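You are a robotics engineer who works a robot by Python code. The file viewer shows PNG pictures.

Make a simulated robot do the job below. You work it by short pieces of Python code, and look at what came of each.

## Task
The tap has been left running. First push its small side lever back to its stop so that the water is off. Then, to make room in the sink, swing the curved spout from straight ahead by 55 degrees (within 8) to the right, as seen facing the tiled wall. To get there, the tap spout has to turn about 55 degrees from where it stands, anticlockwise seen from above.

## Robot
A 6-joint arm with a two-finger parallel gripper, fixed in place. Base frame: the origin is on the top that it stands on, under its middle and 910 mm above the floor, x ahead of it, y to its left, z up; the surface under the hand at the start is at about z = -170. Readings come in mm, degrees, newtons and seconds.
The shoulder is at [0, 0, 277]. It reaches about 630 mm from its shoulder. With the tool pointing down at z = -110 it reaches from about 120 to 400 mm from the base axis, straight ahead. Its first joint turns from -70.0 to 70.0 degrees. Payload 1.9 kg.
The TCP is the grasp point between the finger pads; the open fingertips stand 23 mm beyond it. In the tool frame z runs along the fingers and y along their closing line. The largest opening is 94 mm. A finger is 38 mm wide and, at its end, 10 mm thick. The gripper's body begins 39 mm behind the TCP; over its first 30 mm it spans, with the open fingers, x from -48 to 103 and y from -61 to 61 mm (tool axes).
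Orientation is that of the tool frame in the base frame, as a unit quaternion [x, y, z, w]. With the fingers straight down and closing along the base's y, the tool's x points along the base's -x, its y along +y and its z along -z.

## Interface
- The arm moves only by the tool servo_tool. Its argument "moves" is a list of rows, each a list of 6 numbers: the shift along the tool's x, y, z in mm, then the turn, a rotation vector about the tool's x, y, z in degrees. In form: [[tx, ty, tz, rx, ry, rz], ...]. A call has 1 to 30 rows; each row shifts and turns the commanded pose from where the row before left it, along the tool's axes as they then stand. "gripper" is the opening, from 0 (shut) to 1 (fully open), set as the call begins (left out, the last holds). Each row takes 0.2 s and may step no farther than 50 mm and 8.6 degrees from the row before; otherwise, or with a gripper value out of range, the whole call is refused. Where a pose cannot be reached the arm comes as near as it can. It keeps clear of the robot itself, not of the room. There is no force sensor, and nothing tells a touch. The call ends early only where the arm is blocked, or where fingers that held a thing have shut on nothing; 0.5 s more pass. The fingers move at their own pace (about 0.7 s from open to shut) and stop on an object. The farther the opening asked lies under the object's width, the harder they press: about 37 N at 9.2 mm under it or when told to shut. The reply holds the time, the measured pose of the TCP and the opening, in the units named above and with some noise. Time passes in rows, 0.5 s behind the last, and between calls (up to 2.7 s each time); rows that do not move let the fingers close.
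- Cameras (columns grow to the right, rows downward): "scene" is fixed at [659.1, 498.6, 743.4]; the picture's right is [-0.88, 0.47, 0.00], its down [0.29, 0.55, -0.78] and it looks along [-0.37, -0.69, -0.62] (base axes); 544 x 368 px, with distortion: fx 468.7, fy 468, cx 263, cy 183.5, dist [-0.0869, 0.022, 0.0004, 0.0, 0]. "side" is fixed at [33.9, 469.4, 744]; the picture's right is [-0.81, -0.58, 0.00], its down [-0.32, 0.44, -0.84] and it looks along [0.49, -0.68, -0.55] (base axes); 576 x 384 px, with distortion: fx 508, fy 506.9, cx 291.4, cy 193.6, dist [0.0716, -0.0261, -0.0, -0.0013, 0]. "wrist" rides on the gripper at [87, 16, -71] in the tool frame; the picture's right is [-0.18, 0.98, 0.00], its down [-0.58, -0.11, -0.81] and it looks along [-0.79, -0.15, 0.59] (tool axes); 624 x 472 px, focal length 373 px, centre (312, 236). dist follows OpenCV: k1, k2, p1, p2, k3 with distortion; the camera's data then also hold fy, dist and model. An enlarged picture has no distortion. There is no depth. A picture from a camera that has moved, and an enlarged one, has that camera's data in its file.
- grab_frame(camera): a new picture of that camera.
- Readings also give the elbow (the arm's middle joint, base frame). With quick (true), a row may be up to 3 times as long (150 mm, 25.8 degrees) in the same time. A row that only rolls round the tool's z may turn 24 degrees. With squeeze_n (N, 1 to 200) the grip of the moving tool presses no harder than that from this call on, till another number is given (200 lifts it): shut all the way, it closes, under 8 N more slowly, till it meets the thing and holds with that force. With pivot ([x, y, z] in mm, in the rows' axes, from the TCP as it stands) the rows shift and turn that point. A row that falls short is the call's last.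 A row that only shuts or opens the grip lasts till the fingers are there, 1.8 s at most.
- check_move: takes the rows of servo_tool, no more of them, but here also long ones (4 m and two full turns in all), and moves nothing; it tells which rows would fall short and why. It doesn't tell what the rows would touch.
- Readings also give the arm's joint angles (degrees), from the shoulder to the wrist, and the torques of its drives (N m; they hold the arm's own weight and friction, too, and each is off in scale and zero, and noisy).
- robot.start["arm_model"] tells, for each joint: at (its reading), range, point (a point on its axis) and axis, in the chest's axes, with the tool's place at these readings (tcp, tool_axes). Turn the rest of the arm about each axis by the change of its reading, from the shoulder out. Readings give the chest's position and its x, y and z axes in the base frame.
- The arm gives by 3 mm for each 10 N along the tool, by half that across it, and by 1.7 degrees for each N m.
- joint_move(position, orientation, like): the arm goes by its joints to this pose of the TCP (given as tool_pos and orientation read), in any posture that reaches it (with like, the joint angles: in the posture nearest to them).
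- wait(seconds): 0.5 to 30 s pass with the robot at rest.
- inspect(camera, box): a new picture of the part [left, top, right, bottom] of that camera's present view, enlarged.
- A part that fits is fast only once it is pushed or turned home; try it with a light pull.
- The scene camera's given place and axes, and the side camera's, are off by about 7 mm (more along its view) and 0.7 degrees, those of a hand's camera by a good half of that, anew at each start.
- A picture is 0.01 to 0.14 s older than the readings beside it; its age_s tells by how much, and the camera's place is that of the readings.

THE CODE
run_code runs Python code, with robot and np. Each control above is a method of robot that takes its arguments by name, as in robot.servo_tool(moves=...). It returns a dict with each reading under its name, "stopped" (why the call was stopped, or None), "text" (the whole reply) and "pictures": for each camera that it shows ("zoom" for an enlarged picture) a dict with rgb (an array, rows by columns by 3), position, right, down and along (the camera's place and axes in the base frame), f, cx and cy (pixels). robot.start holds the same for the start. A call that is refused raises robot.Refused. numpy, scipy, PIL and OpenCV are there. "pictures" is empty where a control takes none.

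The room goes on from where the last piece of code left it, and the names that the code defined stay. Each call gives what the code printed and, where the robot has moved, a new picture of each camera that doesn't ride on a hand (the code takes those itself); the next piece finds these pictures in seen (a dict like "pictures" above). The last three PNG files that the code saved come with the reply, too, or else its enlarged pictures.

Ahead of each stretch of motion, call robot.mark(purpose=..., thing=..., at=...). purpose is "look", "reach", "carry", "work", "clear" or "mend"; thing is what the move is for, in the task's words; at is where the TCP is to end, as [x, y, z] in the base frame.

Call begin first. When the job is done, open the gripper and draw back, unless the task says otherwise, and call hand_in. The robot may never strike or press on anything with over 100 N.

Request:
begin()

```text
The code runs in /workdir/runs/start0.
clock: 0.0
tool_pos: [264.7, 123.9, 386.8]
orientation: [0.001, 1.0, 0.001, 0.0]
grip_width: 93.9
joint angles: [-25.1, 15.3, 0.0, 71.5, -37.6, 114.0, -12.4]
joint torques: [0.04, -5.37, -0.46, -2.85, 0.0, 0.11, -0.05]
elbow: [81.3, 38.3, 519.1]
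chest position: [1.0, 0.4, 277.2]
chest axes: [[1.0, 0.0, 0.0], [0.0, 1.0, 0.0], [0.0, 0.0, 1.0]]
at 0 s; pictures: scene, side
```

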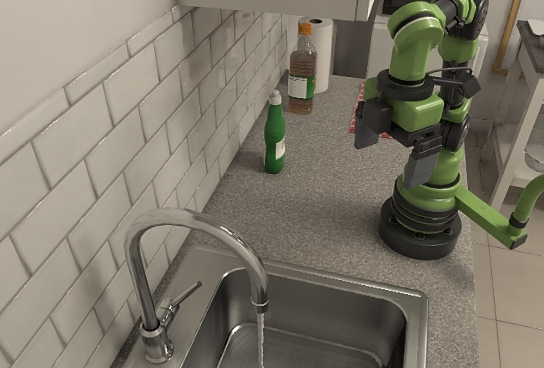

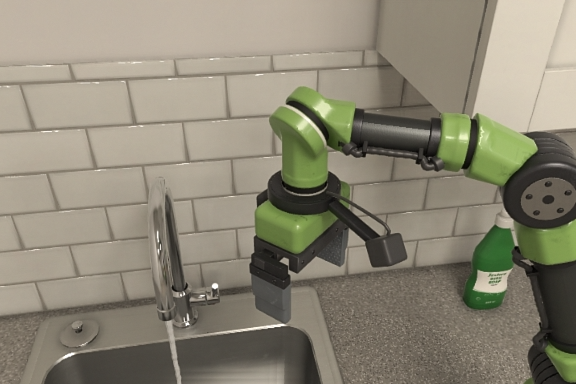

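```python
import numpy as np, cv2
from PIL import Image
s=robot.start
print(s.keys())
print(s['arm_model'])
for k,p in s['pictures'].items():
    print(k,{a:b for a,b in p.items() if a!='rgb'})
z1=robot.inspect(camera='scene',box=[100,190,300,368])
z2=robot.inspect(camera='side',box=[100,165,280,345])
w=robot.grab_frame(camera='wrist')
for n,r in (('z1',z1),('z2',z2),('w',w)):
    print(r['text'])
    for k,p in r['pictures'].items():
        print(k,p['rgb'].shape,{a:b for a,b in p.items() if a!='rgb'})
        Image.fromarray(p['rgb']).save(n+'.png')
```

```text
dict_keys(['stopped', 'text', 'clock', 'tool_pos', 'orientation', 'grip_width', 'joint angles', 'joint torques', 'elbow', 'chest position', 'chest axes', 'pictures', 'arm_model'])
{'at': [-25.14, 15.32, 0.0, 71.48, -37.57, 114.03, -12.43], 'range': [[-68.0, 68.0], [-84.0, 118.0], [0.0, 0.0], [2.0, 147.0], [-164.0, 164.0], [-164.0, 164.0], [-172.0, 172.0]], 'point': [[0.0, 0.0, -107.0], [0.0, 0.0, 0.0], [18.5, 8.7, 74.6], [82.9, 38.9, 242.0], [140.2, 65.8, 270.0], [264.6, 124.1, 277.6], [264.6, 124.2, 217.6]], 'axis': [[0.0, 0.0, -1.0], [-0.4248, 0.9053, 0.0], [0.0, 0.0, 0.0], [-0.4248, 0.9053, 0.0], [0.9039, 0.4241, 0.0559], [0.1873, 0.846, -0.4992], [0.0003, 0.0011, -1.0]], 'slides': [False, False, False, False, False, False, False], 'tcp': [264.6, 124.3, 110.6], 'tool_axes': [[-1.0, 0.001, -0.0003], [0.001, 1.0, 0.0011], [0.0003, 0.0011, -1.0]]}
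scene {'position': array([659.1, 498.6, 743.4]), 'right': array([-0.8826,  0.47  ,  0.    ]), 'down': array([ 0.2928,  0.5499, -0.7822]), 'along': array([-0.3677, -0.6904, -0.623 ]), 'f': 468.7, 'cx': 263.0, 'cy': 183.5, 'fy': 468.0, 'dist': array([-0.0869,  0.022 ,  0.0004,  0.    ,  0.    ]), 'model': 'radial', 'age_s': 0.02}
wrist {'position': array([176.9, 139.7, 459.9]), 'right': array([1.847e-01, 9.828e-01, 8.000e-04]), 'down': array([ 0.5819, -0.1099,  0.8058]), 'along': array([ 0.792 , -0.1484, -0.5922]), 'f': 372.9, 'cx': 312.0, 'cy': 236.0, 'age_s': 0.019}
side {'position': array([ 33.9, 469.4, 744. ]), 'right': array([-0.8139, -0.581 ,  0.    ]), 'down': array([-0.3168,  0.4438, -0.8383]), 'along': array([ 0.487 , -0.6823, -0.5452]), 'f': 508.0, 'cx': 291.4, 'cy': 193.6, 'fy': 506.9, 'dist': array([ 0.0716, -0.0261, -0.    , -0.0013,  0.    ]), 'model': 'radial', 'age_s': 0.026}
2.03 times; it has an f, cx and cy of its own
zoom (371, 544, 3) {'position': array([659.1, 498.6, 743.4]), 'right': array([-0.8826,  0.47  ,  0.    ]), 'down': array([ 0.2928,  0.5499, -0.7822]), 'along': array([-0.3677, -0.6904, -0.623 ]), 'f': 953.0, 'cx': 403.4, 'cy': -13.3, 'age_s': 0.02}
2.14 times; it has an f, cx and cy of its own
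zoom (384, 576, 3) {'position': array([ 33.9, 469.4, 744. ]), 'right': array([-0.8139, -0.581 ,  0.    ]), 'down': array([-0.3168,  0.4438, -0.8383]), 'along': array([ 0.487 , -0.6823, -0.5452]), 'f': 1086.9, 'cx': 502.5, 'cy': 61.3, 'age_s': 0.026}
taken
wrist (472, 624, 3) {'position': array([176.9, 139.7, 459.9]), 'right': array([1.847e-01, 9.828e-01, 8.000e-04]), 'down': array([ 0.5819, -0.1099,  0.8058]), 'along': array([ 0.792 , -0.1484, -0.5922]), 'f': 372.9, 'cx': 312.0, 'cy': 236.0, 'age_s': 0.019}
at 0 s; pictures: z1.png, z2.png, w.png
```

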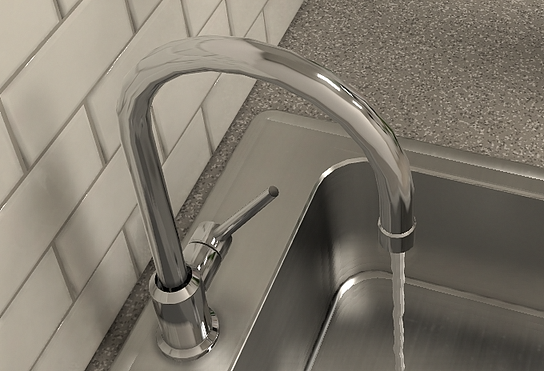

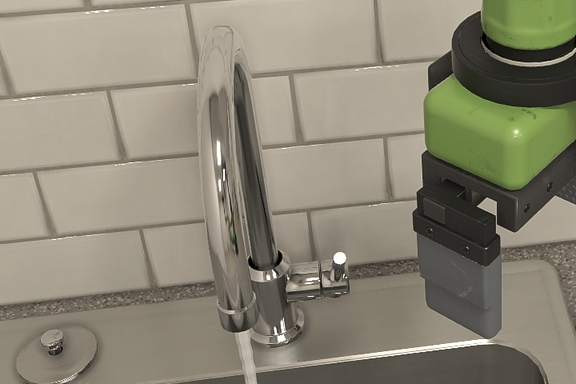

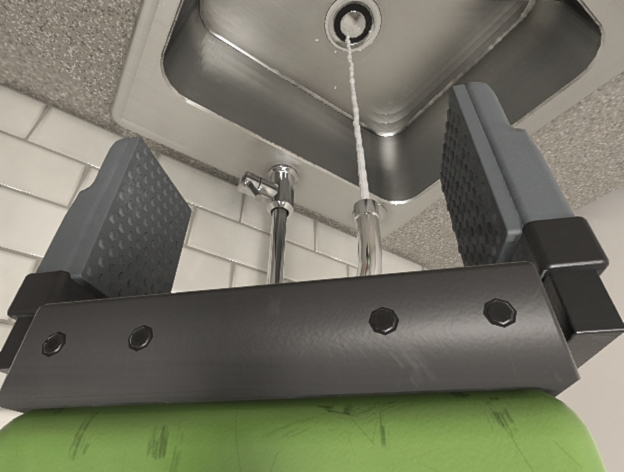

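```python
def zoom(cam,box,name,sc=2):
    r=robot.inspect(camera=cam,box=box)
    p=r['pictures']['zoom']
    im=cv2.resize(p['rgb'],None,fx=sc,fy=sc,interpolation=cv2.INTER_CUBIC)
    Image.fromarray(im).save(name+'.png')
    q=dict(p); q['rgb']=im; q['f']=p['f']*sc; q['cx']=(p['cx']+0.5)*sc-0.5; q['cy']=(p['cy']+0.5)*sc-0.5
    print(name,r['text'],im.shape,q['f'],q['cx'],q['cy'])
    return q
def ray(p,u,v):
    if 'dist' in p:
        K=np.array([[p['f'],0,p['cx']],[0,p.get('fy',p['f']),p['cy']],[0,0,1]])
        x,y=cv2.undistortPoints(np.array([[[u,v]]],float),K,np.array(p['dist']))[0,0]
    else:
        x,y=(u-p['cx'])/p['f'],(v-p['cy'])/p['f']
    d=p['along']+x*p['right']+y*p['down']
    return np.array(p['position'],float),d/np.linalg.norm(d)
def tri(*rs):
    A=np.zeros((3,3));b=np.zeros(3)
    for o,d in rs:
        M=np.eye(3)-np.outer(d,d);A+=M;b+=M@o
    X=np.linalg.solve(A,b)
    return X,[round(float(np.linalg.norm(np.cross(X-o,d))),1) for o,d in rs]
def proj(p,X):
    X=np.atleast_2d(X)-p['position']
    x=X@p['right']/(X@p['along']);y=X@p['down']/(X@p['along'])
    if 'dist' in p:
        k1,k2,p1,p2,k3=p['dist'];r2=x*x+y*y;c=1+k1*r2+k2*r2*r2
        x,y=x*c+2*p1*x*y+p2*(r2+2*x*x),y*c+p1*(r2+2*y*y)+2*p2*x*y
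    return np.stack([p['cx']+p['f']*x,p['cy']+p.get('fy',p['f'])*y],1)
def onz(p,u,v,z):
    o,d=ray(p,u,v);return o+d*(z-o[2])/d[2]
A1=zoom('scene',[120,270,220,368],'a1')
B1=zoom('side',[145,265,235,335],'b1')
C1=zoom('wrist',[220,150,320,225],'c1')
```

```text
a1 3.65 times; it has an f, cx and cy of its own (742, 1088, 3) 3421.8 1234.7 -634.5
b1 5.50 times; it has an f, cx and cy of its own (768, 1152, 3) 5590.6 1683.3 -780.9
c1 6.24 times; it has an f, cx and cy of its own (944, 1248, 3) 4654.2 1148.7 1077.7
at 0 s; pictures: a1.png, b1.png, c1.png
```

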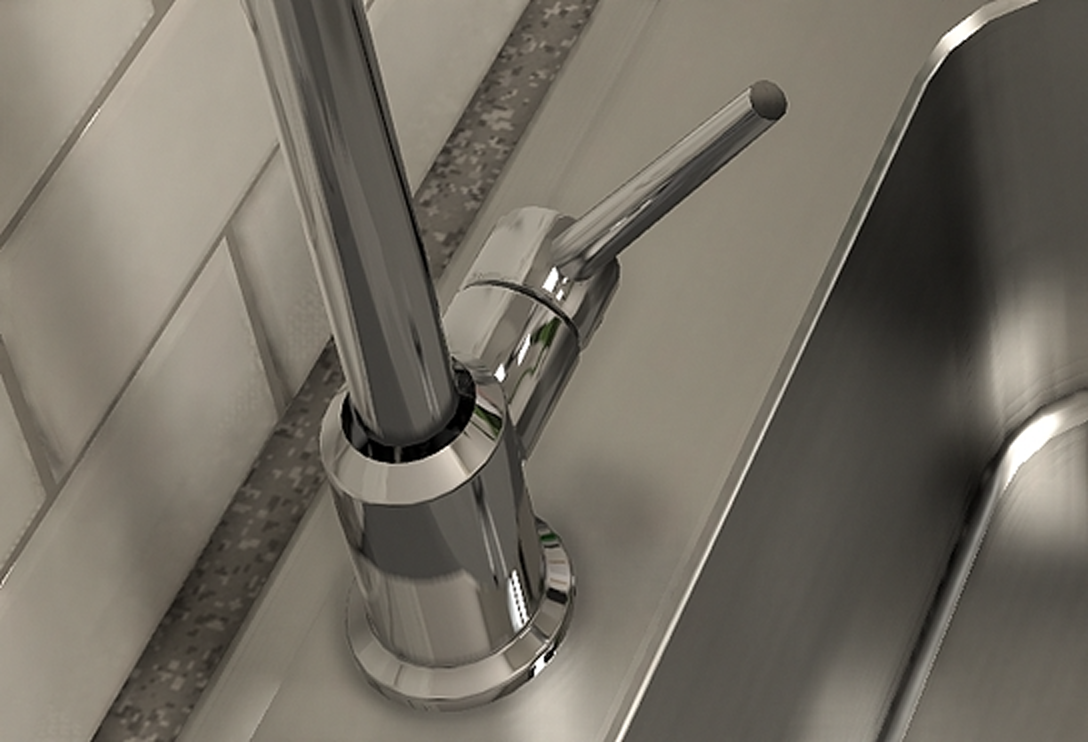

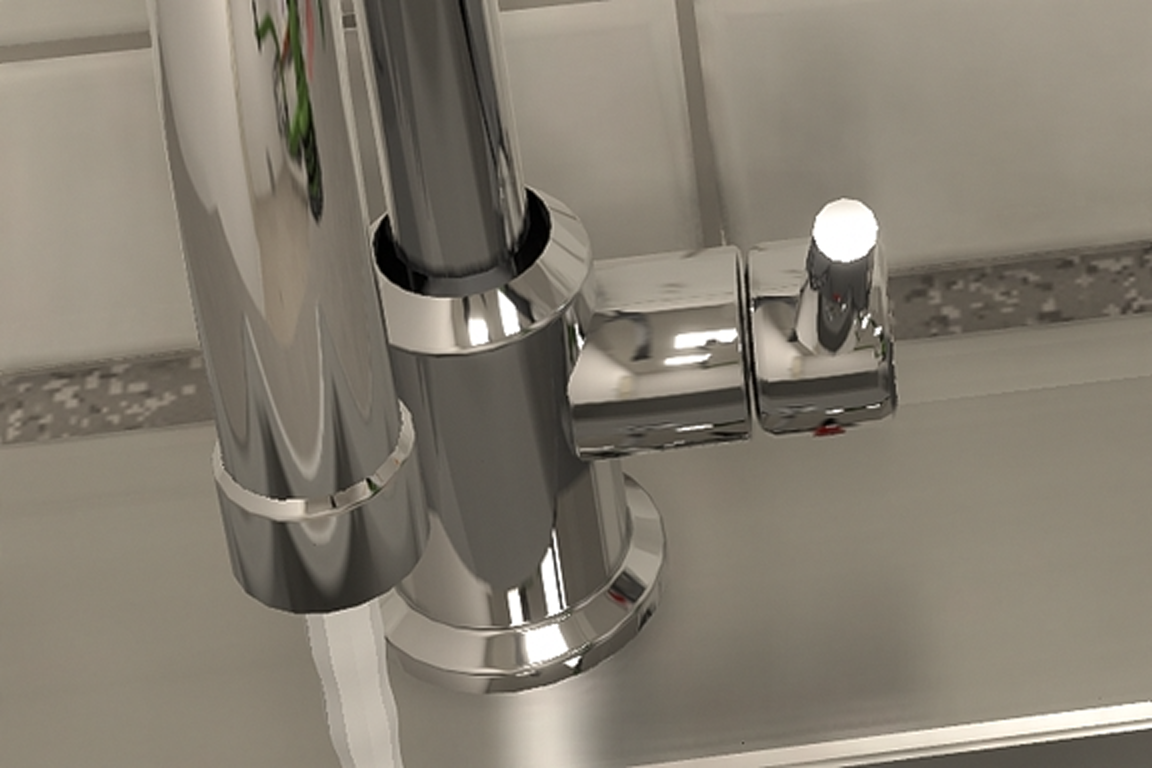

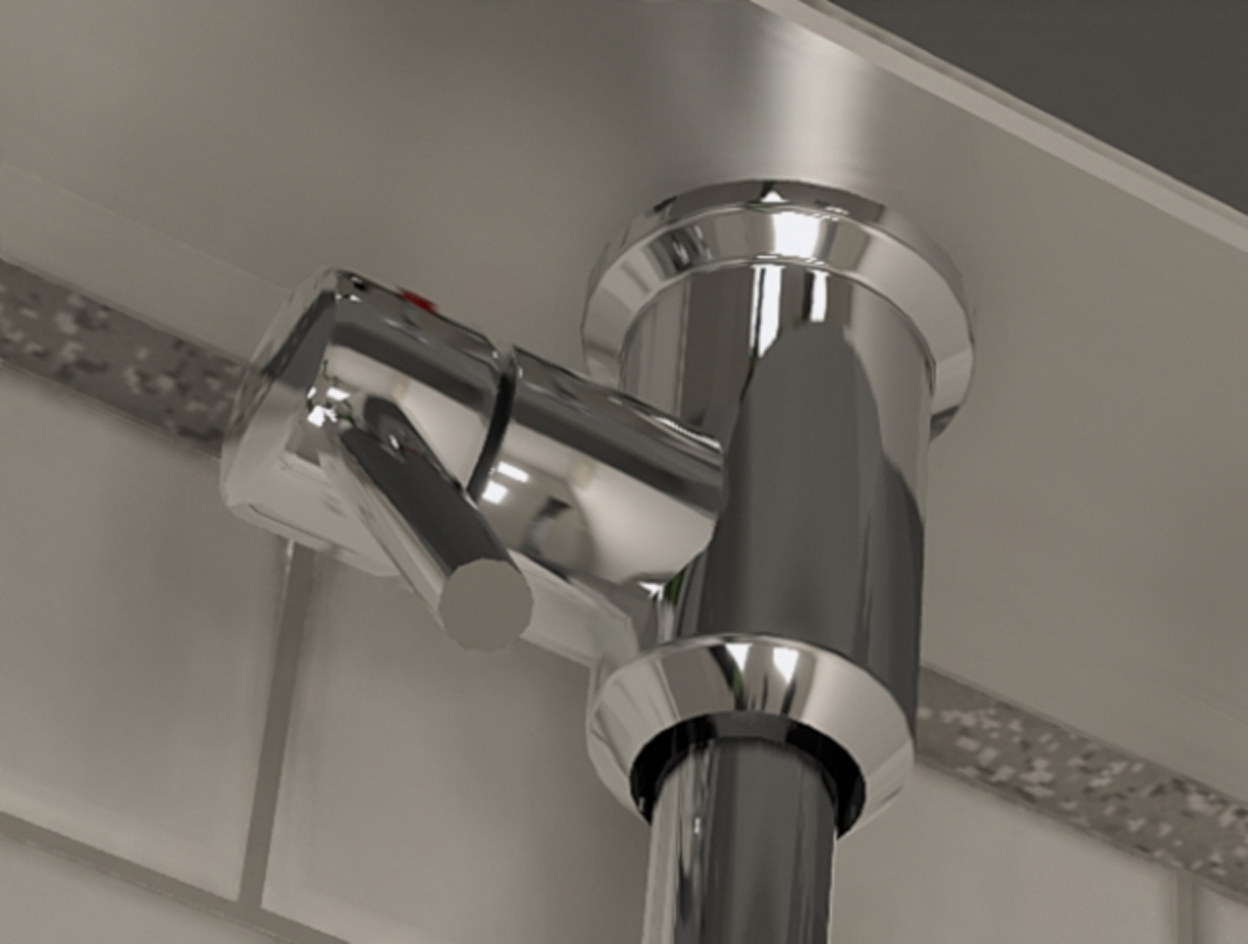

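```python
np.set_printoptions(precision=3,suppress=True)
print('tip',tri(ray(A1,768,100),ray(B1,845,230),ray(C1,486,604)))
print('top of body',tri(ray(A1,409,411),ray(B1,461,237),ray(C1,748,792)))
print('base',tri(ray(A1,460,600),ray(B1,520,570),ray(C1,777,338)))
print('lever root',tri(ray(A1,572,260),ray(B1,829,320),ray(C1,368,440)))
print('red',tri(ray(B1,829,430),ray(C1,417,299)))
A2=zoom('scene',[115,195,285,330],'a2')
B2=zoom('side',[110,170,240,335],'b2')
C2=zoom('wrist',[310,180,420,285],'c2')
```

```text
tip (array([518.387,  10.036, 132.927]), [2.5, 6.6, 4.4])
top of body (array([610.683,  11.969,  81.978]), [1.9, 6.3, 5.2])
base (array([609.685,  11.516,   2.766]), [2.6, 6.7, 4.6])
lever root (array([561.592, -24.254,  61.907]), [2.3, 6.5, 4.6])
red (array([583.824, -34.003,  11.692]), [2.7, 2.7])
a2 2.70 times; it has an f, cx and cy of its own (742, 1088, 3) 2528.6 890.3 -61.9
b2 2.34 times; it has an f, cx and cy of its own (768, 1152, 3) 2373.0 1114.9 110.7
c2 4.50 times; it has an f, cx and cy of its own (944, 1248, 3) 3352.8 148.1 503.9
at 0 s; pictures: a2.png, b2.png, c2.png
```

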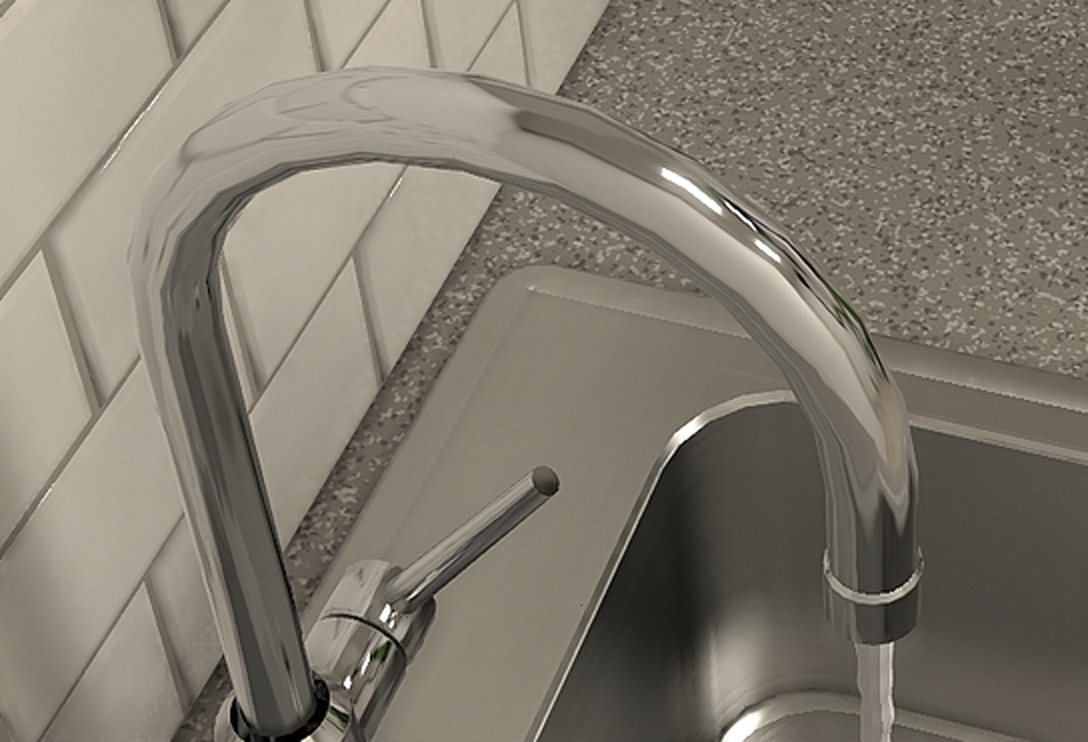

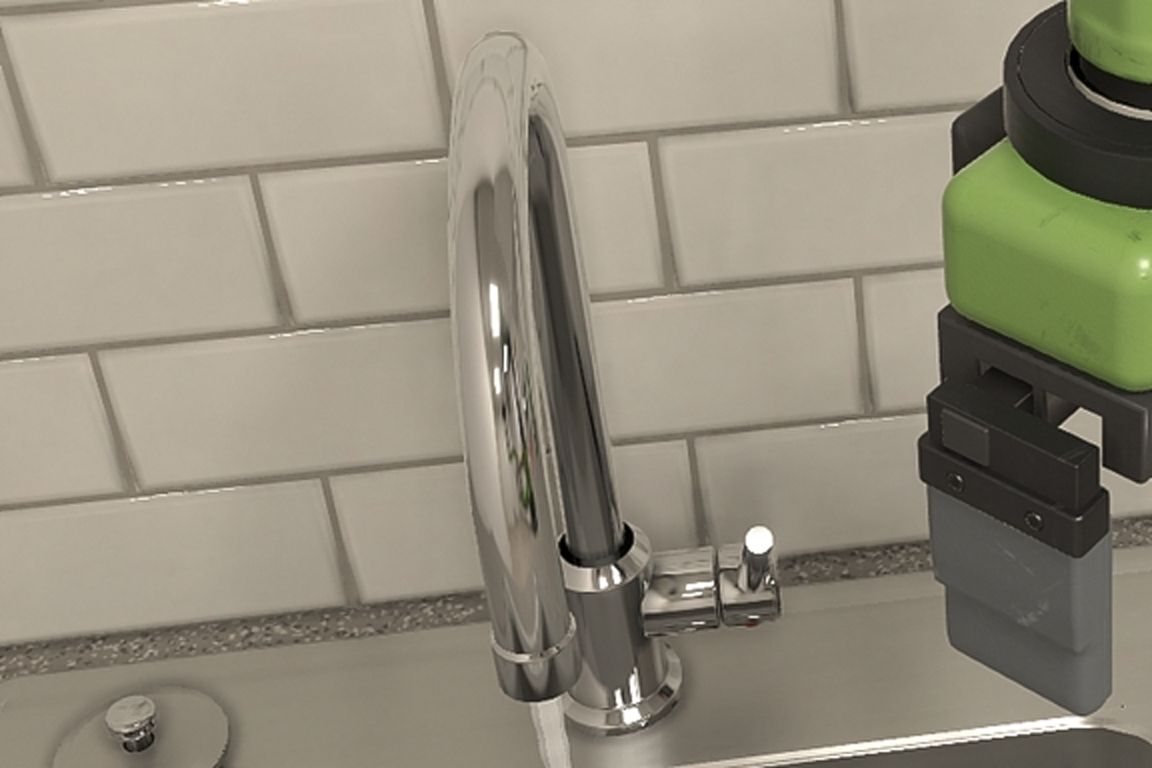

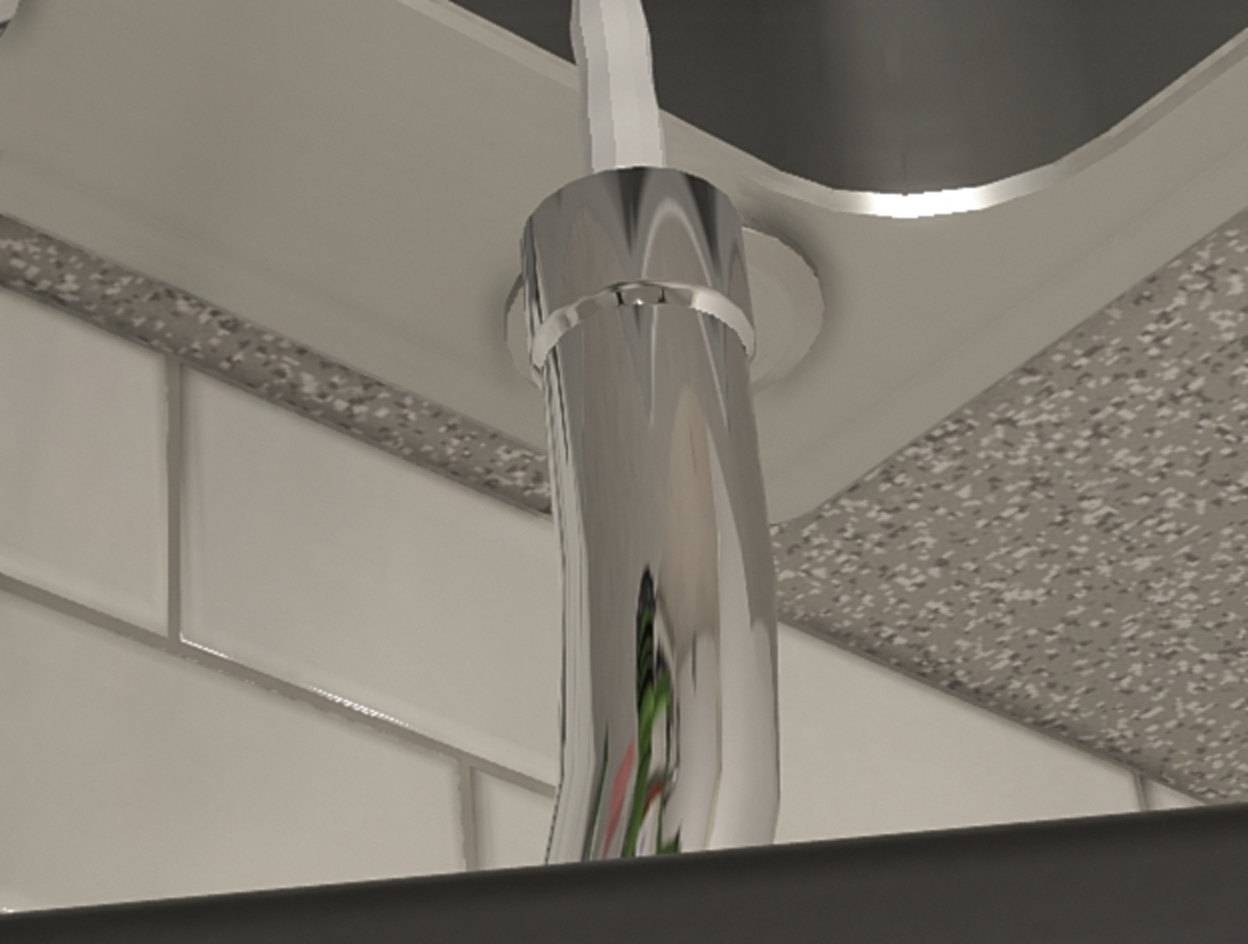

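```python
print('nozzle ring',tri(ray(A2,873,566),ray(B2,533,633),ray(C2,642,360)))
A3=zoom('scene',[340,95,460,195],'a3')
B3=zoom('side',[235,215,365,330],'b3')
C3=zoom('wrist',[0,0,624,472],'c3')
```

```text
nozzle ring (array([477.045, 144.926, 221.186]), [2.8, 6.7, 5.0])
a3 3.64 times; it has an f, cx and cy of its own (742, 1088, 3) 3413.0 -467.5 658.1
b3 3.35 times; it has an f, cx and cy of its own (768, 1152, 3) 3402.8 518.5 -143.1
c3 1.00 times; it has an f, cx and cy of its own (944, 1248, 3) 745.8 624.5 472.5
at 0 s; pictures: a3.png, b3.png, c3.png
```

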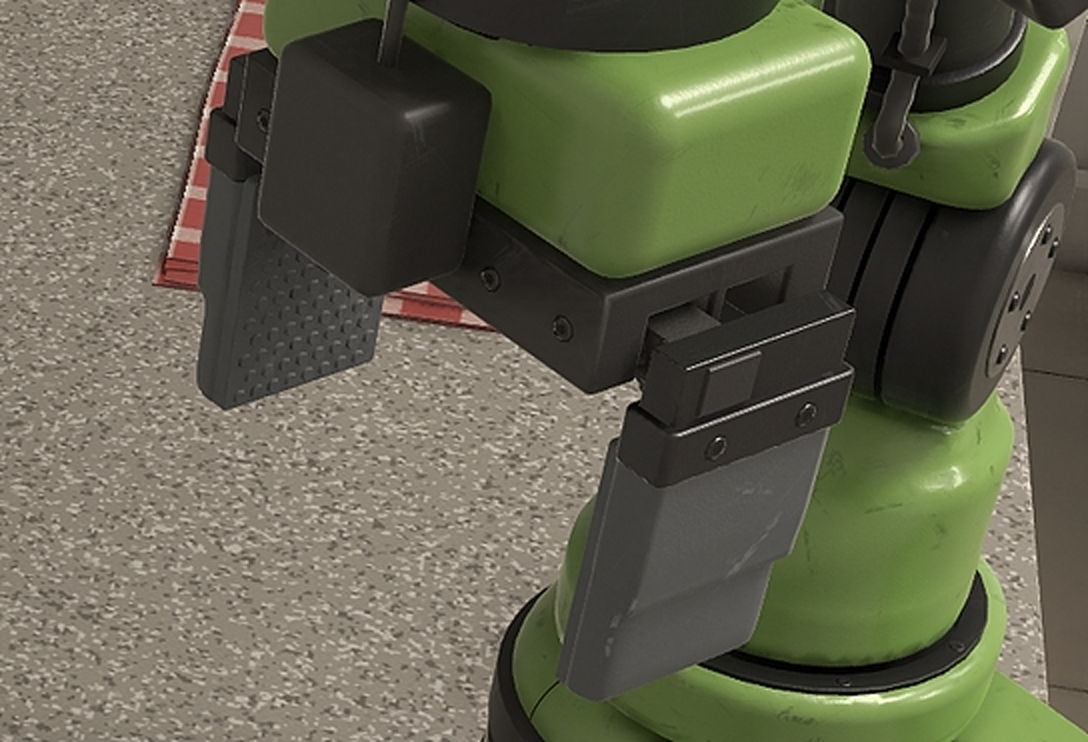

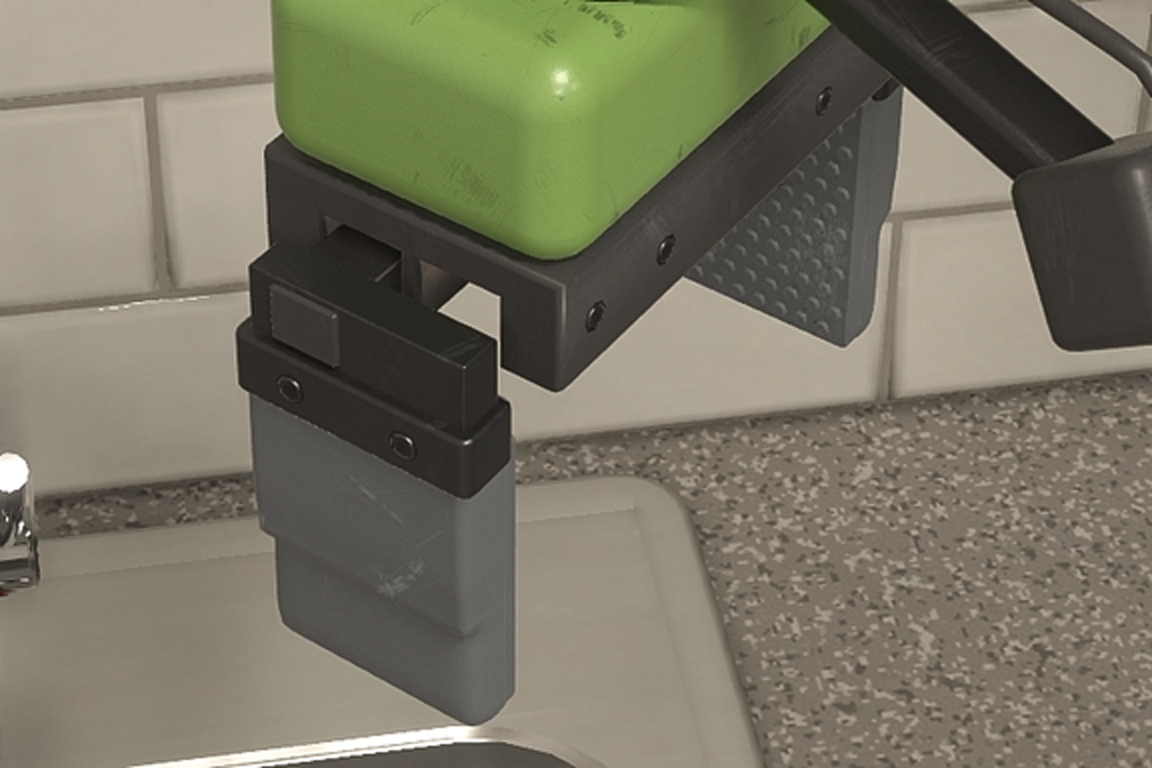

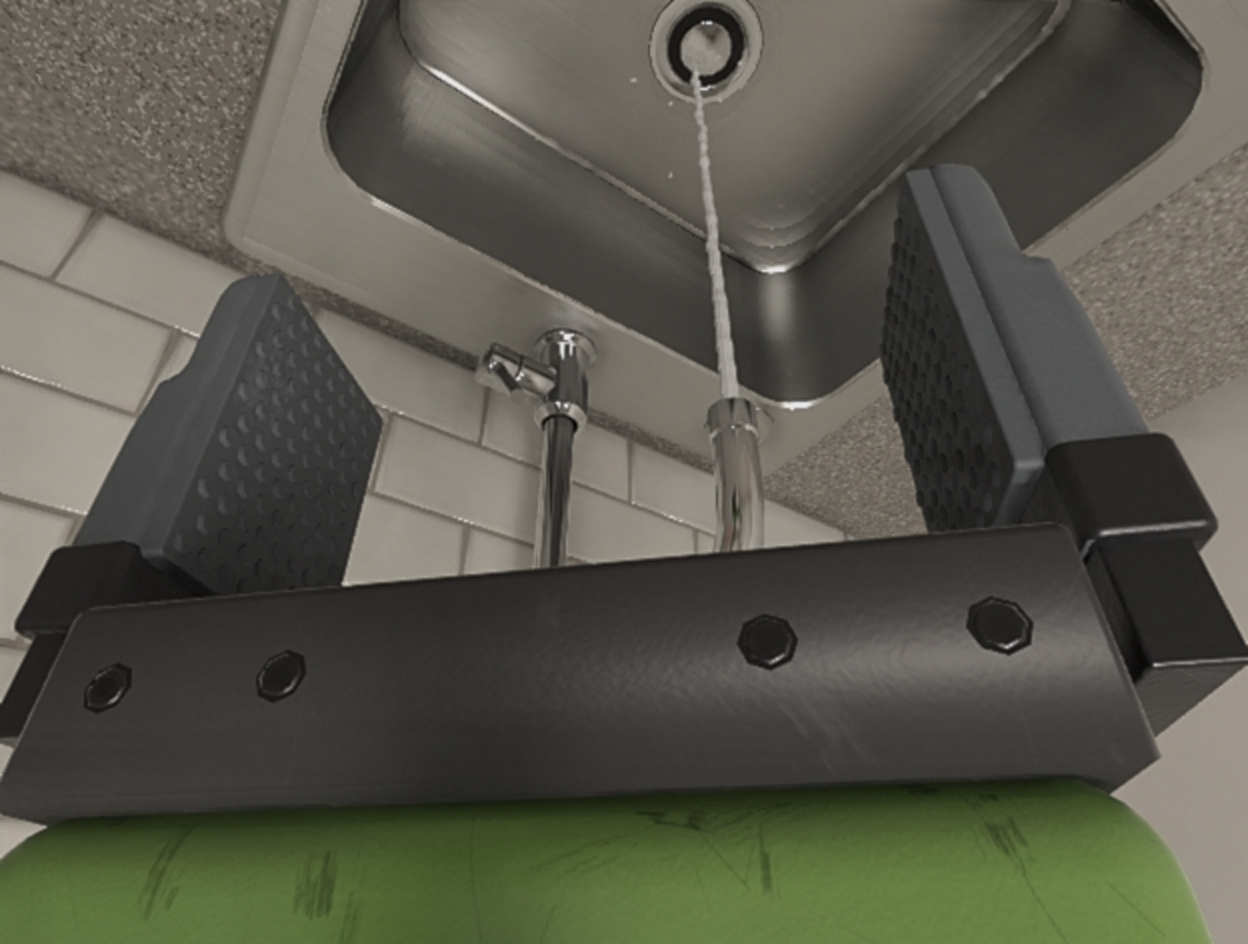

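```python
from scipy.spatial.transform import Rotation as Rot
from scipy.optimize import least_squares
P0=np.array(s['tool_pos']);R0=Rot.from_quat(s['orientation']).as_matrix()
def corr(p,c,hand=False):
    q=dict(p);M=np.stack([p['right'],p['down'],p['along']],1)
    q['position']=p['position']+M@c[:3]
    M2=M@Rot.from_rotvec(np.radians(c[3:])).as_matrix()
    q['right'],q['down'],q['along']=M2.T
    return q
free={'tip':[(0,A1,768,100),(1,B1,845,230),(2,C1,486,604)],
'top':[(0,A1,409,411),(1,B1,461,237),(2,C1,748,792)],
'base':[(0,A1,460,600),(1,B1,520,570),(2,C1,777,338)],
'red':[(1,B1,829,430),(2,C1,417,299)],
'noz':[(0,A2,873,566),(1,B2,533,633),(2,C2,642,360)],
'root':[(0,A1,572,260),(1,B1,829,320),(2,C1,368,440)],
'corner':[(0,A2,531,288),(1,B3,637,507),(2,C3,243,237)]}
wts={'root':0.3,'base':0.5,'red':0.5}
def toolobs(g):
    xs,y1,y2,zs,xf,yf,zf,fx,fz=g
    return [(0,A3,225,409,(-fx,-47,fz),.5),(0,A3,374,358,(fx,-47,fz),.5),(0,A3,557,683,(-fx,47,fz),.5),
    (1,B3,845,347,(fx,-47,fz),.5),(1,B3,514,693,(fx,47,fz),.5),
    (2,C3,277,273,(fx,-47,fz),.15),(2,C3,383,420,(-fx,-47,fz),.15),(2,C3,906,170,(fx,47,fz),.15),(2,C3,881,355,(-fx,47,fz),.1),
    (2,C3,107,687,(xs,-y2,zs),.2),(2,C3,281,675,(xs,-y1,zs),.2),(2,C3,767,641,(xs,y1,zs),.2),(2,C3,999,625,(xs,y2,zs),.2),
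    (1,B3,595,316,(xs,y2,zs),1),(1,B3,666,248,(xs,y1,zs),1),(1,B3,823,100,(xs,-y1,zs),1),
    (0,A3,562,328,(-xs,y2,zs),1),(0,A3,490,279,(-xs,y1,zs),1),(0,A3,264,120,(-xs,-y2,zs),.5),
    (0,A3,716,447,(-xf,yf,zf),1),(0,A3,807,413,(xf,yf,zf),1),(1,B3,289,388,(-xf,yf,zf),1),(1,B3,401,446,(xf,yf,zf),1)]
names=list(free)
def res(x):
    c=x[:18].reshape(3,6);g=x[18:27];dp=x[27:30];X=x[30:].reshape(-1,3);r=[]
    for i,n in enumerate(names):
        for k,p,u,v in free[n]:
            r+=list((proj(corr(p,c[k]),X[i])[0]-[u,v])/p['f']/0.0006*wts.get(n,1))
    for k,p,u,v,t,w_ in toolobs(g):
        r+=list((proj(corr(p,c[k]),P0+dp+R0@np.array(t))[0]-[u,v])/p['f']/0.0006*w_)
    sg=np.array([[4,4,6,.4,.4,.4]]*2+[[2.3,2.3,3,.25,.25,.25]])
    r+=list((c/sg).ravel());r+=[(g[7]-18.7)/.5,(g[8]-23)/.5];r+=list(dp/0.6)
    r+=list((X[1,:2]-X[2,:2])/0.5)
    r+=[(X[6,2]-2)/1.5]
    return np.array(r)
x0=np.r_[np.zeros(18),[22,20,40,-45,10,62,-30,19,23],np.zeros(3),np.concatenate([tri(*[ray(p,u,v) for k,p,u,v in free[n]])[0] for n in names])]
sol=least_squares(res,x0)
CC=sol.x[:18].reshape(3,6);print(CC,sol.x[18:30],sol.cost)
cov=np.linalg.inv(sol.jac.T@sol.jac);sd=np.sqrt(np.diag(cov))
PT=dict(zip(names,sol.x[30:].reshape(-1,3)))
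for i,n in enumerate(names):print(n,PT[n],sd[30+3*i:33+3*i])
print(sol.fun.round(1))
d=PT['noz']-PT['top'];print(np.degrees(np.arctan2(d[1],d[0])),np.hypot(*d[:2]))
# wall line
for k,p,uvs in ((1,B2,[(0,647),(480,590),(900,541)]),(1,B3,[(520,441),(1150,371)]),(0,A2,[(608,0),(300,520)]),(2,C2,[(0,287),(550,518),(1200,800)]),(2,C3,[(0,170),(230,265)])):
    W=np.array([onz(corr(p,CC[k]),u,v,0) for u,v in uvs]);dd=W[-1]-W[0];print(W,np.degrees(np.arctan2(dd[1],dd[0]))%180)
```

```text
[[-1.258 -2.311  3.323 -0.375  0.018  0.52 ]
 [ 1.767 -3.316 13.289  0.074 -0.023  0.145]
 [ 5.142  1.045  4.09   0.023 -0.07  -0.116]] [ 25.973  21.114  38.54  -47.227   9.91   61.527 -32.213  18.452  23.061
  -0.289  -0.1    -0.088] 17.536312467314882
tip [519.91   10.517 135.584] [1.433 1.206 1.176]
top [611.847  11.764  85.063] [1.748 1.43  1.417]
base [611.663  11.53    6.162] [1.802 1.498 1.824]
red [561.53  -19.299  43.384] [3.948 2.425 4.296]
noz [478.344 144.119 223.688] [1.24  0.913 1.009]
root [563.258 -23.939  64.829] [2.083 1.87  2.228]
corner [ 457.961 -188.74     2.733] [1.55  1.864 1.378]
[ 0.6  0.9  0.4  0.4 -0.5  0.7 -0.3 -0.8 -0.1  0.3 -0.  -0.3  0.4  0.8
 -0.5 -0.  -0.1  0.5  0.1  0.5 -0.1  0.3 -0.6 -0.6 -0.1 -0.7  0.5 -0.7
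  0.1  0.2  0.1  0.2 -0.1  0.2 -0.2  0.2 -0.1 -0.5  0.1 -0.4  0.1  0.1
  0.4  0.  -0.6 -1.4 -0.   0.2  0.3 -0.   1.1 -0.9  0.1  0.2 -1.1  0.4
 -0.4  0.9 -0.1  0.3  0.   0.1  0.1 -0.   0.2 -0.2  0.1 -0.3 -0.2  0.5
 -0.2  0.5 -0.4  0.2  0.  -0.5  0.9  0.1  0.3  0.3  0.   0.5 -0.2 -0.
  0.4 -0.6 -0.3 -0.6  0.6 -0.9  0.   1.3  0.4 -0.8  2.2  0.2 -0.1  0.4
  2.2  0.5  1.4  0.1 -0.3 -0.5 -0.5  0.1 -0.5 -0.2 -0.1  0.4  0.5  0.5]
135.2474161887238 187.99185499626572
[[ 846.945  145.28     0.   ]
 [ 706.147    3.855    0.   ]
 [ 576.053 -126.021    0.   ]] 45.04322230603188
[[ 505.823 -194.09     0.   ]
 [ 358.492 -338.825    0.   ]] 44.49090357981768
[[ 358.964 -340.496    0.   ]
 [ 574.492 -124.554    0.   ]] 45.054945472805265
[[711.924  11.785   0.   ]
 [816.383 118.989  -0.   ]
 [972.861 275.114   0.   ]] 45.261525770842795
[[ 381.784 -319.679    0.   ]
 [ 480.486 -215.178    0.   ]] 46.63472033935534
at 0 s; pictures: none, as the robot has not moved
```

```python
AX=np.array([611.8,11.7,0.]);N=np.array([-1,1,0])/2**.5;RR=np.array([-1,-1,0])/2**.5;Z=np.array([0,0,1.])
def loc(X):X=np.array(X)-AX;return np.stack([X@N,X@RR,X@Z],-1)
def glo(n,r,z):return AX+n*N+r*RR+z*Z
for n in names:print(n,loc(PT[n]))
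def onr(p,u,v,r):
    o,d=ray(p,u,v);return o+d*((r-(o-AX)@RR)/(d@RR))
a2=corr(A2,CC[0])
for uv in [(235,550),(176,300),(200,195),(270,140),(380,113),(520,134),(650,195),(770,297),(850,400),(872,500),(873,612)]:print(uv,loc(onr(a2,*uv,0)))
a1=corr(A1,CC[0])
for uv,r in [((768,100),65.8),((670,182),63),((590,248),60)]:print(loc(onr(a1,*uv,r)))
def spout(ang=0,zc=243,R=94):
    d=Rot.from_euler('z',ang,degrees=True).apply(N)
    pts=[AX+Z*z for z in np.arange(85,zc,5)]+[AX+d*(R-R*np.cos(t))+Z*(zc+R*np.sin(t)) for t in np.linspace(0,np.pi,60)]+[AX+d*2*R+Z*z for z in np.arange(zc,207,-4)]
    return np.array(pts)
HUB=glo(0,58.5,53)
def lever(th,L=104.5,k=22):
    t=np.radians(th);return np.array([HUB+(N*np.sin(t)+Z*np.cos(t)+RR*0.07)*l for l in np.linspace(0,L,k)])
def overlay(p,k,name,sets):
    q=corr(p,CC[k]);im=p['rgb'].copy()
    for pts,rad,col in sets:
        for X,uv in zip(pts,proj(q,pts)):
            cv2.circle(im,tuple(int(round(a)) for a in uv),max(1,int(rad*q['f']/((X-q['position'])@q['along']))),col,1)
    Image.fromarray(im).save(name+'.png')
hubax=np.array([glo(0,r,53) for r in (25,46,68)])
overlay(A2,0,'o1',[(spout()[::3],12,(255,0,0)),(lever(37.8,k=8),5.2,(0,255,0)),(hubax,17,(0,0,255))])
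overlay(B2,1,'o2',[(spout()[::3],12,(255,0,0)),(lever(37.8,k=8),5.2,(0,255,0)),(hubax,17,(0,0,255))])
```

```text
tip [ 64.14   65.813 135.584]
top [ 0.012 -0.078 85.063]
base [-0.023  0.217  6.162]
red [13.627 57.466 43.384]
noz [188.002   0.734 223.688]
root [ 9.124 59.525 64.829]
corner [-32.952 250.513   2.733]
(235, 550) [ -0.507   0.    161.561]
(176, 300) [  2.166   0.    264.93 ]
(200, 195) [ 17.368   0.    306.83 ]
(270, 140) [ 40.74    0.    331.501]
(380, 113) [ 71.688   0.    348.205]
(520, 134) [106.702   0.    350.821]
(650, 195) [137.259   0.    339.999]
(770, 297) [164.867   0.    314.875]
(850, 400) [183.572  -0.    285.343]
(872, 500) [188.562   0.    250.284]
(873, 612) [188.295  -0.    205.553]
[ 63.976  65.8   136.216]
[ 37.201  63.    100.799]
[14.378 60.    71.293]
at 0 s; pictures: o1.png, o2.png
```

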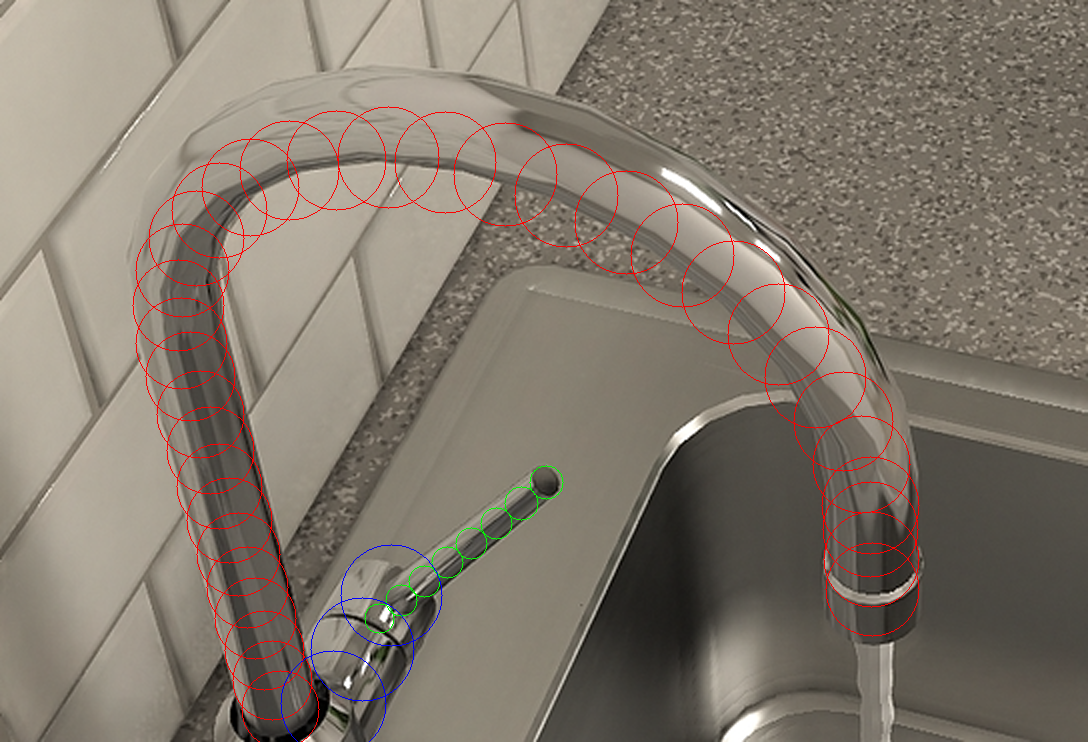

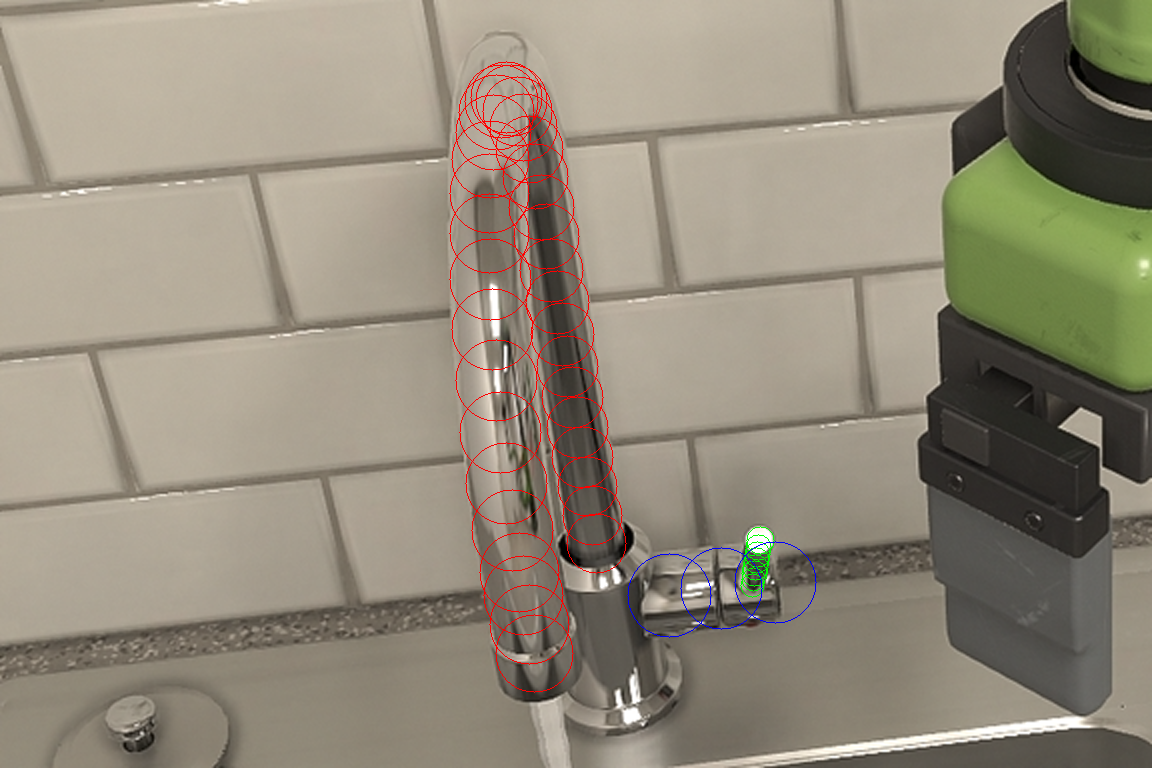

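```python
spout.__defaults__=(0,257,94)
am=s['arm_model'];CH=np.array([0,0,277.])
qa=np.array(am['at']);AP=np.array(am['point'])+CH;AA=np.array(am['axis']);IDX=[0,1,3,4,5,6];RNG=np.array(am['range'])[IDX]
def fk(q):
    R=np.eye(3);t=np.zeros(3);pts=[]
    for j,i in enumerate(IDX):
        pts.append(R@AP[i]+t)
        Ri=Rot.from_rotvec(AA[i]/np.linalg.norm(AA[i])*np.radians(q[j]-qa[i])).as_matrix()
        t=R@(AP[i]-Ri@AP[i])+t;R=R@Ri
    return R@(np.array(am['tcp'])+CH)+t,R@np.array(am['tool_axes']).T,np.array(pts)
def ik(P,R,q0):
    def f(q):
        p,r,_=fk(q);return np.r_[p-P,200*Rot.from_matrix(r@R.T).as_rotvec()]
    o=least_squares(f,q0,bounds=(RNG[:,0],RNG[:,1]));return o.x,np.linalg.norm(o.fun)
def ori(head,pitch,roll=0):
    h,p=np.radians([head,pitch]);z=np.array([np.cos(h)*np.cos(p),np.sin(h)*np.cos(p),-np.sin(p)]);y=np.array([-np.sin(h),np.cos(h),0])
    return np.stack([np.cross(y,z),y,z],1)@Rot.from_euler('z',roll,degrees=True).as_matrix()
def boxd(pts,lo,hi):
    lo=np.array(lo);hi=np.array(hi);d=np.maximum(lo-pts,pts-hi)
    return np.linalg.norm(np.maximum(d,0),axis=1)+np.minimum(d.max(1),0)
def clear(P,R,w,pts,rad):
    t=(pts-P)@R;h=w/2
    fing=min(min(boxd(t*[1,sg,1],(-19,h,0),(19,h+10,23)).min(),boxd(t*[1,sg,1],(-20,h,-48),(20,h+14.5,3)).min()) for sg in (1,-1))
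    body=min(boxd(t,*b).min() for b in [((-31,-52,-100),(31,52,-39)),((-50,-24,-92),(0,24,-42)),((-42,-42,-115),(42,42,-95)),((-32,-32,-200),(32,32,-115)),((68,-5,-100),(110,40,-52)),((30,0,-115),(90,28,-80))])
    return round(fing-rad,1),round(body-rad,1)
q0=qa[IDX]
for head,pitch in [(-30,30),(-30,40),(-25,45),(-35,35),(-30,20)]:
    R=ori(head,pitch);print('lever',head,pitch)
    for n_,z_,th in [(75,122,37.8),(55,122,37.8),(2,138,0)]:
        C=glo(n_,64.5,z_);P=C-R@np.array([-19,0,23]);q,e=ik(P,R,q0)
        print('  ',P.round(),q.round(),round(e,1),clear(P,R,0,spout(),14),clear(P,R,0,lever(th,k=100),5.2))
for head,pitch,z_ in [(-45,45,290),(-30,45,250),(-30,35,245),(-30,55,260),(-25,50,255)]:
    print('spout',head,pitch);q=q0
    for a in (0,20,40,55):
        Rz=Rot.from_euler('z',a,degrees=True).as_matrix();R=Rz@ori(head,pitch);P=AX+Rz@(N*188+Z*z_);q,e=ik(P,R,q)
        print('  ',P.round(),q.round(),round(e,1),clear(P,R,24,spout(a),12))
```

```text
lever -30 30
   [488.  34. 117.] [ -16.   67.   80. -123.   49.  131.] 0.0 (np.float64(81.0), np.float64(29.1)) (np.float64(11.2), np.float64(59.1))
   [502.  20. 117.] [ -14.   68.   75. -121.   46.  128.] 0.0 (np.float64(65.5), np.float64(34.5)) (np.float64(-4.0), np.float64(42.2))
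   [539. -18. 133.] [  -8.   72.   61. -110.   38.  114.] 0.0 (np.float64(41.1), np.float64(53.0)) (np.float64(-3.2), np.float64(48.7))
lever -30 40
   [487.  34. 122.] [ -15.   64.   77. -101.   38.  114.] 0.0 (np.float64(81.0), np.float64(25.7)) (np.float64(11.2), np.float64(56.1))
   [501.  20. 122.] [-12.  65.  72. -97.  36. 109.] 0.0 (np.float64(65.5), np.float64(34.4)) (np.float64(-4.0), np.float64(41.1))
   [539. -18. 138.] [ -6.  70.  55. -77.  34.  83.] 0.0 (np.float64(41.1), np.float64(45.3)) (np.float64(-3.2), np.float64(45.6))
lever -25 45
   [486.  32. 125.] [-12.  61.  78. -93.  29. 105.] 0.0 (np.float64(81.9), np.float64(33.3)) (np.float64(10.8), np.float64(54.3))
   [500.  18. 125.] [-10.  63.  73. -87.  28.  98.] 0.0 (np.float64(66.3), np.float64(41.3)) (np.float64(-4.1), np.float64(40.9))
   [538. -20. 141.] [ -4.  69.  54. -60.  29.  64.] 0.0 (np.float64(41.4), np.float64(45.8)) (np.float64(-3.3), np.float64(44.1))
lever -35 35
   [489.  36. 120.] [ -17.   67.   74. -104.   47.  117.] 0.0 (np.float64(78.7), np.float64(18.4)) (np.float64(11.5), np.float64(57.9))
   [503.  22. 120.] [ -14.   69.   69. -102.   45.  113.] 0.0 (np.float64(64.8), np.float64(28.7)) (np.float64(-4.0), np.float64(41.5))
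   [540. -15. 136.] [ -8.  73.  52. -88.  41.  93.] 0.0 (np.float64(40.8), np.float64(44.2)) (np.float64(-3.2), np.float64(47.3))
lever -30 20
   [489.  33. 112.] [ -18.   72.   80. -136.   62.  137.] 0.0 (np.float64(81.0), np.float64(40.9)) (np.float64(11.2), np.float64(61.9))
   [503.  19. 112.] [ -15.   73.   76. -136.   59.  136.] 0.0 (np.float64(65.5), np.float64(42.0)) (np.float64(-4.0), np.float64(43.6))
   [540. -18. 128.] [  -8.   75.   63. -131.   49.  129.] 0.0 (np.float64(41.1), np.float64(59.4)) (np.float64(-3.2), np.float64(52.0))
spout -45 45
   [479. 145. 290.] [-30.  69.  12. -75. 102.  41.] 9.5 (np.float64(-0.0), np.float64(23.4))
   [441.  91. 290.] [-23.  36.  80. -63.  50.  66.] 0.0 (np.float64(-0.0), np.float64(23.4))
   [425.  28. 290.] [ -7.  24. 100. -41.  16.  41.] 0.0 (np.float64(-0.0), np.float64(23.4))
   [427. -21. 290.] [   8.   25.   99. -130.  -20.  129.] 0.0 (np.float64(-0.0), np.float64(23.4))
spout -30 45
   [479. 145. 250.] [-28.  56.  50. -64.  66.  61.] 0.0 (np.float64(-0.5), np.float64(-0.7))
   [441.  91. 250.] [-19.  35.  92. -69.  26.  75.] 0.0 (np.float64(-0.5), np.float64(-0.7))
   [425.  28. 250.] [  -1.   29.  105. -101.   -7.   99.] 0.0 (np.float64(-0.5), np.float64(-0.7))
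   [427. -21. 250.] [  12.   32.   98. -103.  -32.   94.] 0.0 (np.float64(-0.5), np.float64(-0.7))
spout -30 35
   [479. 145. 245.] [-31.  55.  60. -81.  62.  80.] 0.0 (np.float64(-0.1), np.float64(6.7))
   [441.  91. 245.] [ -21.   36.  101. -114.   30.  119.] 0.0 (np.float64(-0.1), np.float64(6.7))
   [425.  28. 245.] [  -6.   29.  110. -164.   13.  156.] 28.0 (np.float64(-0.1), np.float64(6.7))
   [427. -21. 245.] [ 15.  33. 106. -69. -37.  61.] 0.0 (np.float64(-0.1), np.float64(6.7))
spout -30 55
   [479. 145. 260.] [-26.  61.  31. -54.  82.  39.] 0.0 (np.float64(-1.2), np.float64(-4.7))
   [441.  91. 260.] [-17.  37.  81. -38.  39.  37.] 0.0 (np.float64(-1.2), np.float64(-4.7))
   [425.  28. 260.] [ -2.  30.  94.   6.  25. -24.] 0.0 (np.float64(-1.2), np.float64(-4.7))
   [427. -21. 260.] [ 10.  33.  88.  25.  40. -71.] 0.0 (np.float64(-1.2), np.float64(-4.7))
spout -25 50
   [479. 145. 255.] [-26.  55.  49. -55.  65.  50.] 0.0 (np.float64(-1.1), np.float64(-3.2))
   [441.  91. 255.] [-17.  35.  89. -44.  27.  46.] 0.0 (np.float64(-1.1), np.float64(-3.2))
   [425.  28. 255.] [ -0.  29.  99.  33.  18. -53.] 0.0 (np.float64(-1.1), np.float64(-3.2))
   [427. -21. 255.] [ 13.  33.  92.  40.  40. -91.] 0.0 (np.float64(-1.1), np.float64(-3.2))
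at 0 s; pictures: none, as the robot has not moved
```

```python
from scipy.spatial.transform import Slerp
def rows(poses,P,R):
    out=[]
    for p,r in poses:
        out.append([float(a) for a in np.r_[R.T@(p-P),np.degrees(Rot.from_matrix(R.T@r).as_rotvec())]]);P,R=p,r
    return out
def ease(n):
    v=np.sin(np.pi*(np.arange(n)+.5)/n)**.7;return np.cumsum(v)/v.sum()
def bez(ps,t):
    ps=[np.array(p,float) for p in ps]
    while len(ps)>1:ps=[a*(1-t)+b*t for a,b in zip(ps,ps[1:])]
    return ps[0]
RL=ori(-32,35);EDGE=np.array([-18.5,0,23])
def Cpt(th,gap=0,L=85):
    t=np.radians(th);return HUB+(N*np.sin(t)+Z*np.cos(t)+RR*0.07)*L+(5.2+gap)*(N*np.cos(t)-Z*np.sin(t))
Ppre=Cpt(37.8)+N*16-Z*4-RL@EDGE
stream=np.array([glo(188,0,z) for z in np.arange(-150,205,5)])
sl=Slerp([0,1],Rot.from_matrix([R0,RL]))
poses=[(bez([P0,P0+[50,-30,-110],Ppre+[-60,25,10],Ppre],t),sl(min(1,t)).as_matrix()) for t in ease(16)]
q=q0
for i,(p,r) in enumerate(poses):
    q,e=ik(p,r,q);w_=94 if i<7 else 0
    print(p.round(),q.round(),round(e,1),*[min(clear(p,r,w_,*o)) for o in ((spout(),14),(stream,6),(lever(37.8,k=100),5.2))])
mv=rows(poses,P0,R0);print(np.linalg.norm(np.array(mv)[:,:3],axis=1),np.linalg.norm(np.array(mv)[:,3:],axis=1))
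print(robot.check_move(moves=mv)['text'])
```

```text
[267. 122. 381.] [-25.  15.  74. -36. 110. -10.] 0.0 193.1 243.7 322.5
[273. 119. 368.] [-25.  15.  78. -34. 103.  -6.] 0.0 183.2 229.6 310.0
[283. 114. 350.] [-24.  14.  84. -32.  93.   0.] 0.0 167.3 209.1 291.7
[296. 108. 327.] [-23.  15.  89. -30.  81.   7.] 0.0 146.9 182.9 268.3
[311. 101. 300.] [-23.  17.  94. -29.  69.  16.] 0.0 123.6 152.2 240.6
[330.  93. 271.] [-22.  21.  99. -31.  56.  26.] 0.0 99.8 119.1 209.4
[351.  85. 241.] [-21.  26. 101. -37.  45.  39.] 0.0 75.8 86.8 176.7
[374.  76. 211.] [-20.  32. 102. -47.  36.  56.] 0.0 68.7 94.3 141.8
[396.  68. 184.] [-19.  39. 100. -63.  31.  76.] 0.0 51.1 65.8 109.4
[418.  60. 161.] [-18.  46.  97. -80.  30.  94.] 0.0 38.1 46.5 81.0
[438.  53. 142.] [-17.  52.  93. -92.  33. 107.] 0.0 33.9 40.1 57.7
[455.  47. 128.] [ -17.   57.   88. -100.   36.  115.] 0.0 31.2 37.8 40.3
[469.  41. 119.] [ -16.   61.   83. -105.   39.  119.] 0.0 28.7 35.4 28.9
[480.  37. 114.] [ -16.   64.   80. -108.   41.  121.] 0.0 26.7 33.2 21.9
[487.  34. 112.] [ -16.   67.   77. -110.   43.  122.] 0.0 26.1 31.6 16.7
[490.  33. 111.] [ -16.   67.   75. -110.   44.  122.] 0.0 26.2 30.8 14.2
[ 6.561 14.417 21.033 26.926 31.923 35.661 37.774 38.016 36.35  32.979
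 28.334 22.996 17.574 12.536  8.01   3.505] [1.096 2.343 3.29  4.051 4.652 5.101 5.401 5.552 5.552 5.401 5.101 4.652
 4.051 3.29  2.343 1.096]
every row is in reach
at 0 s; pictures: scene, side
```

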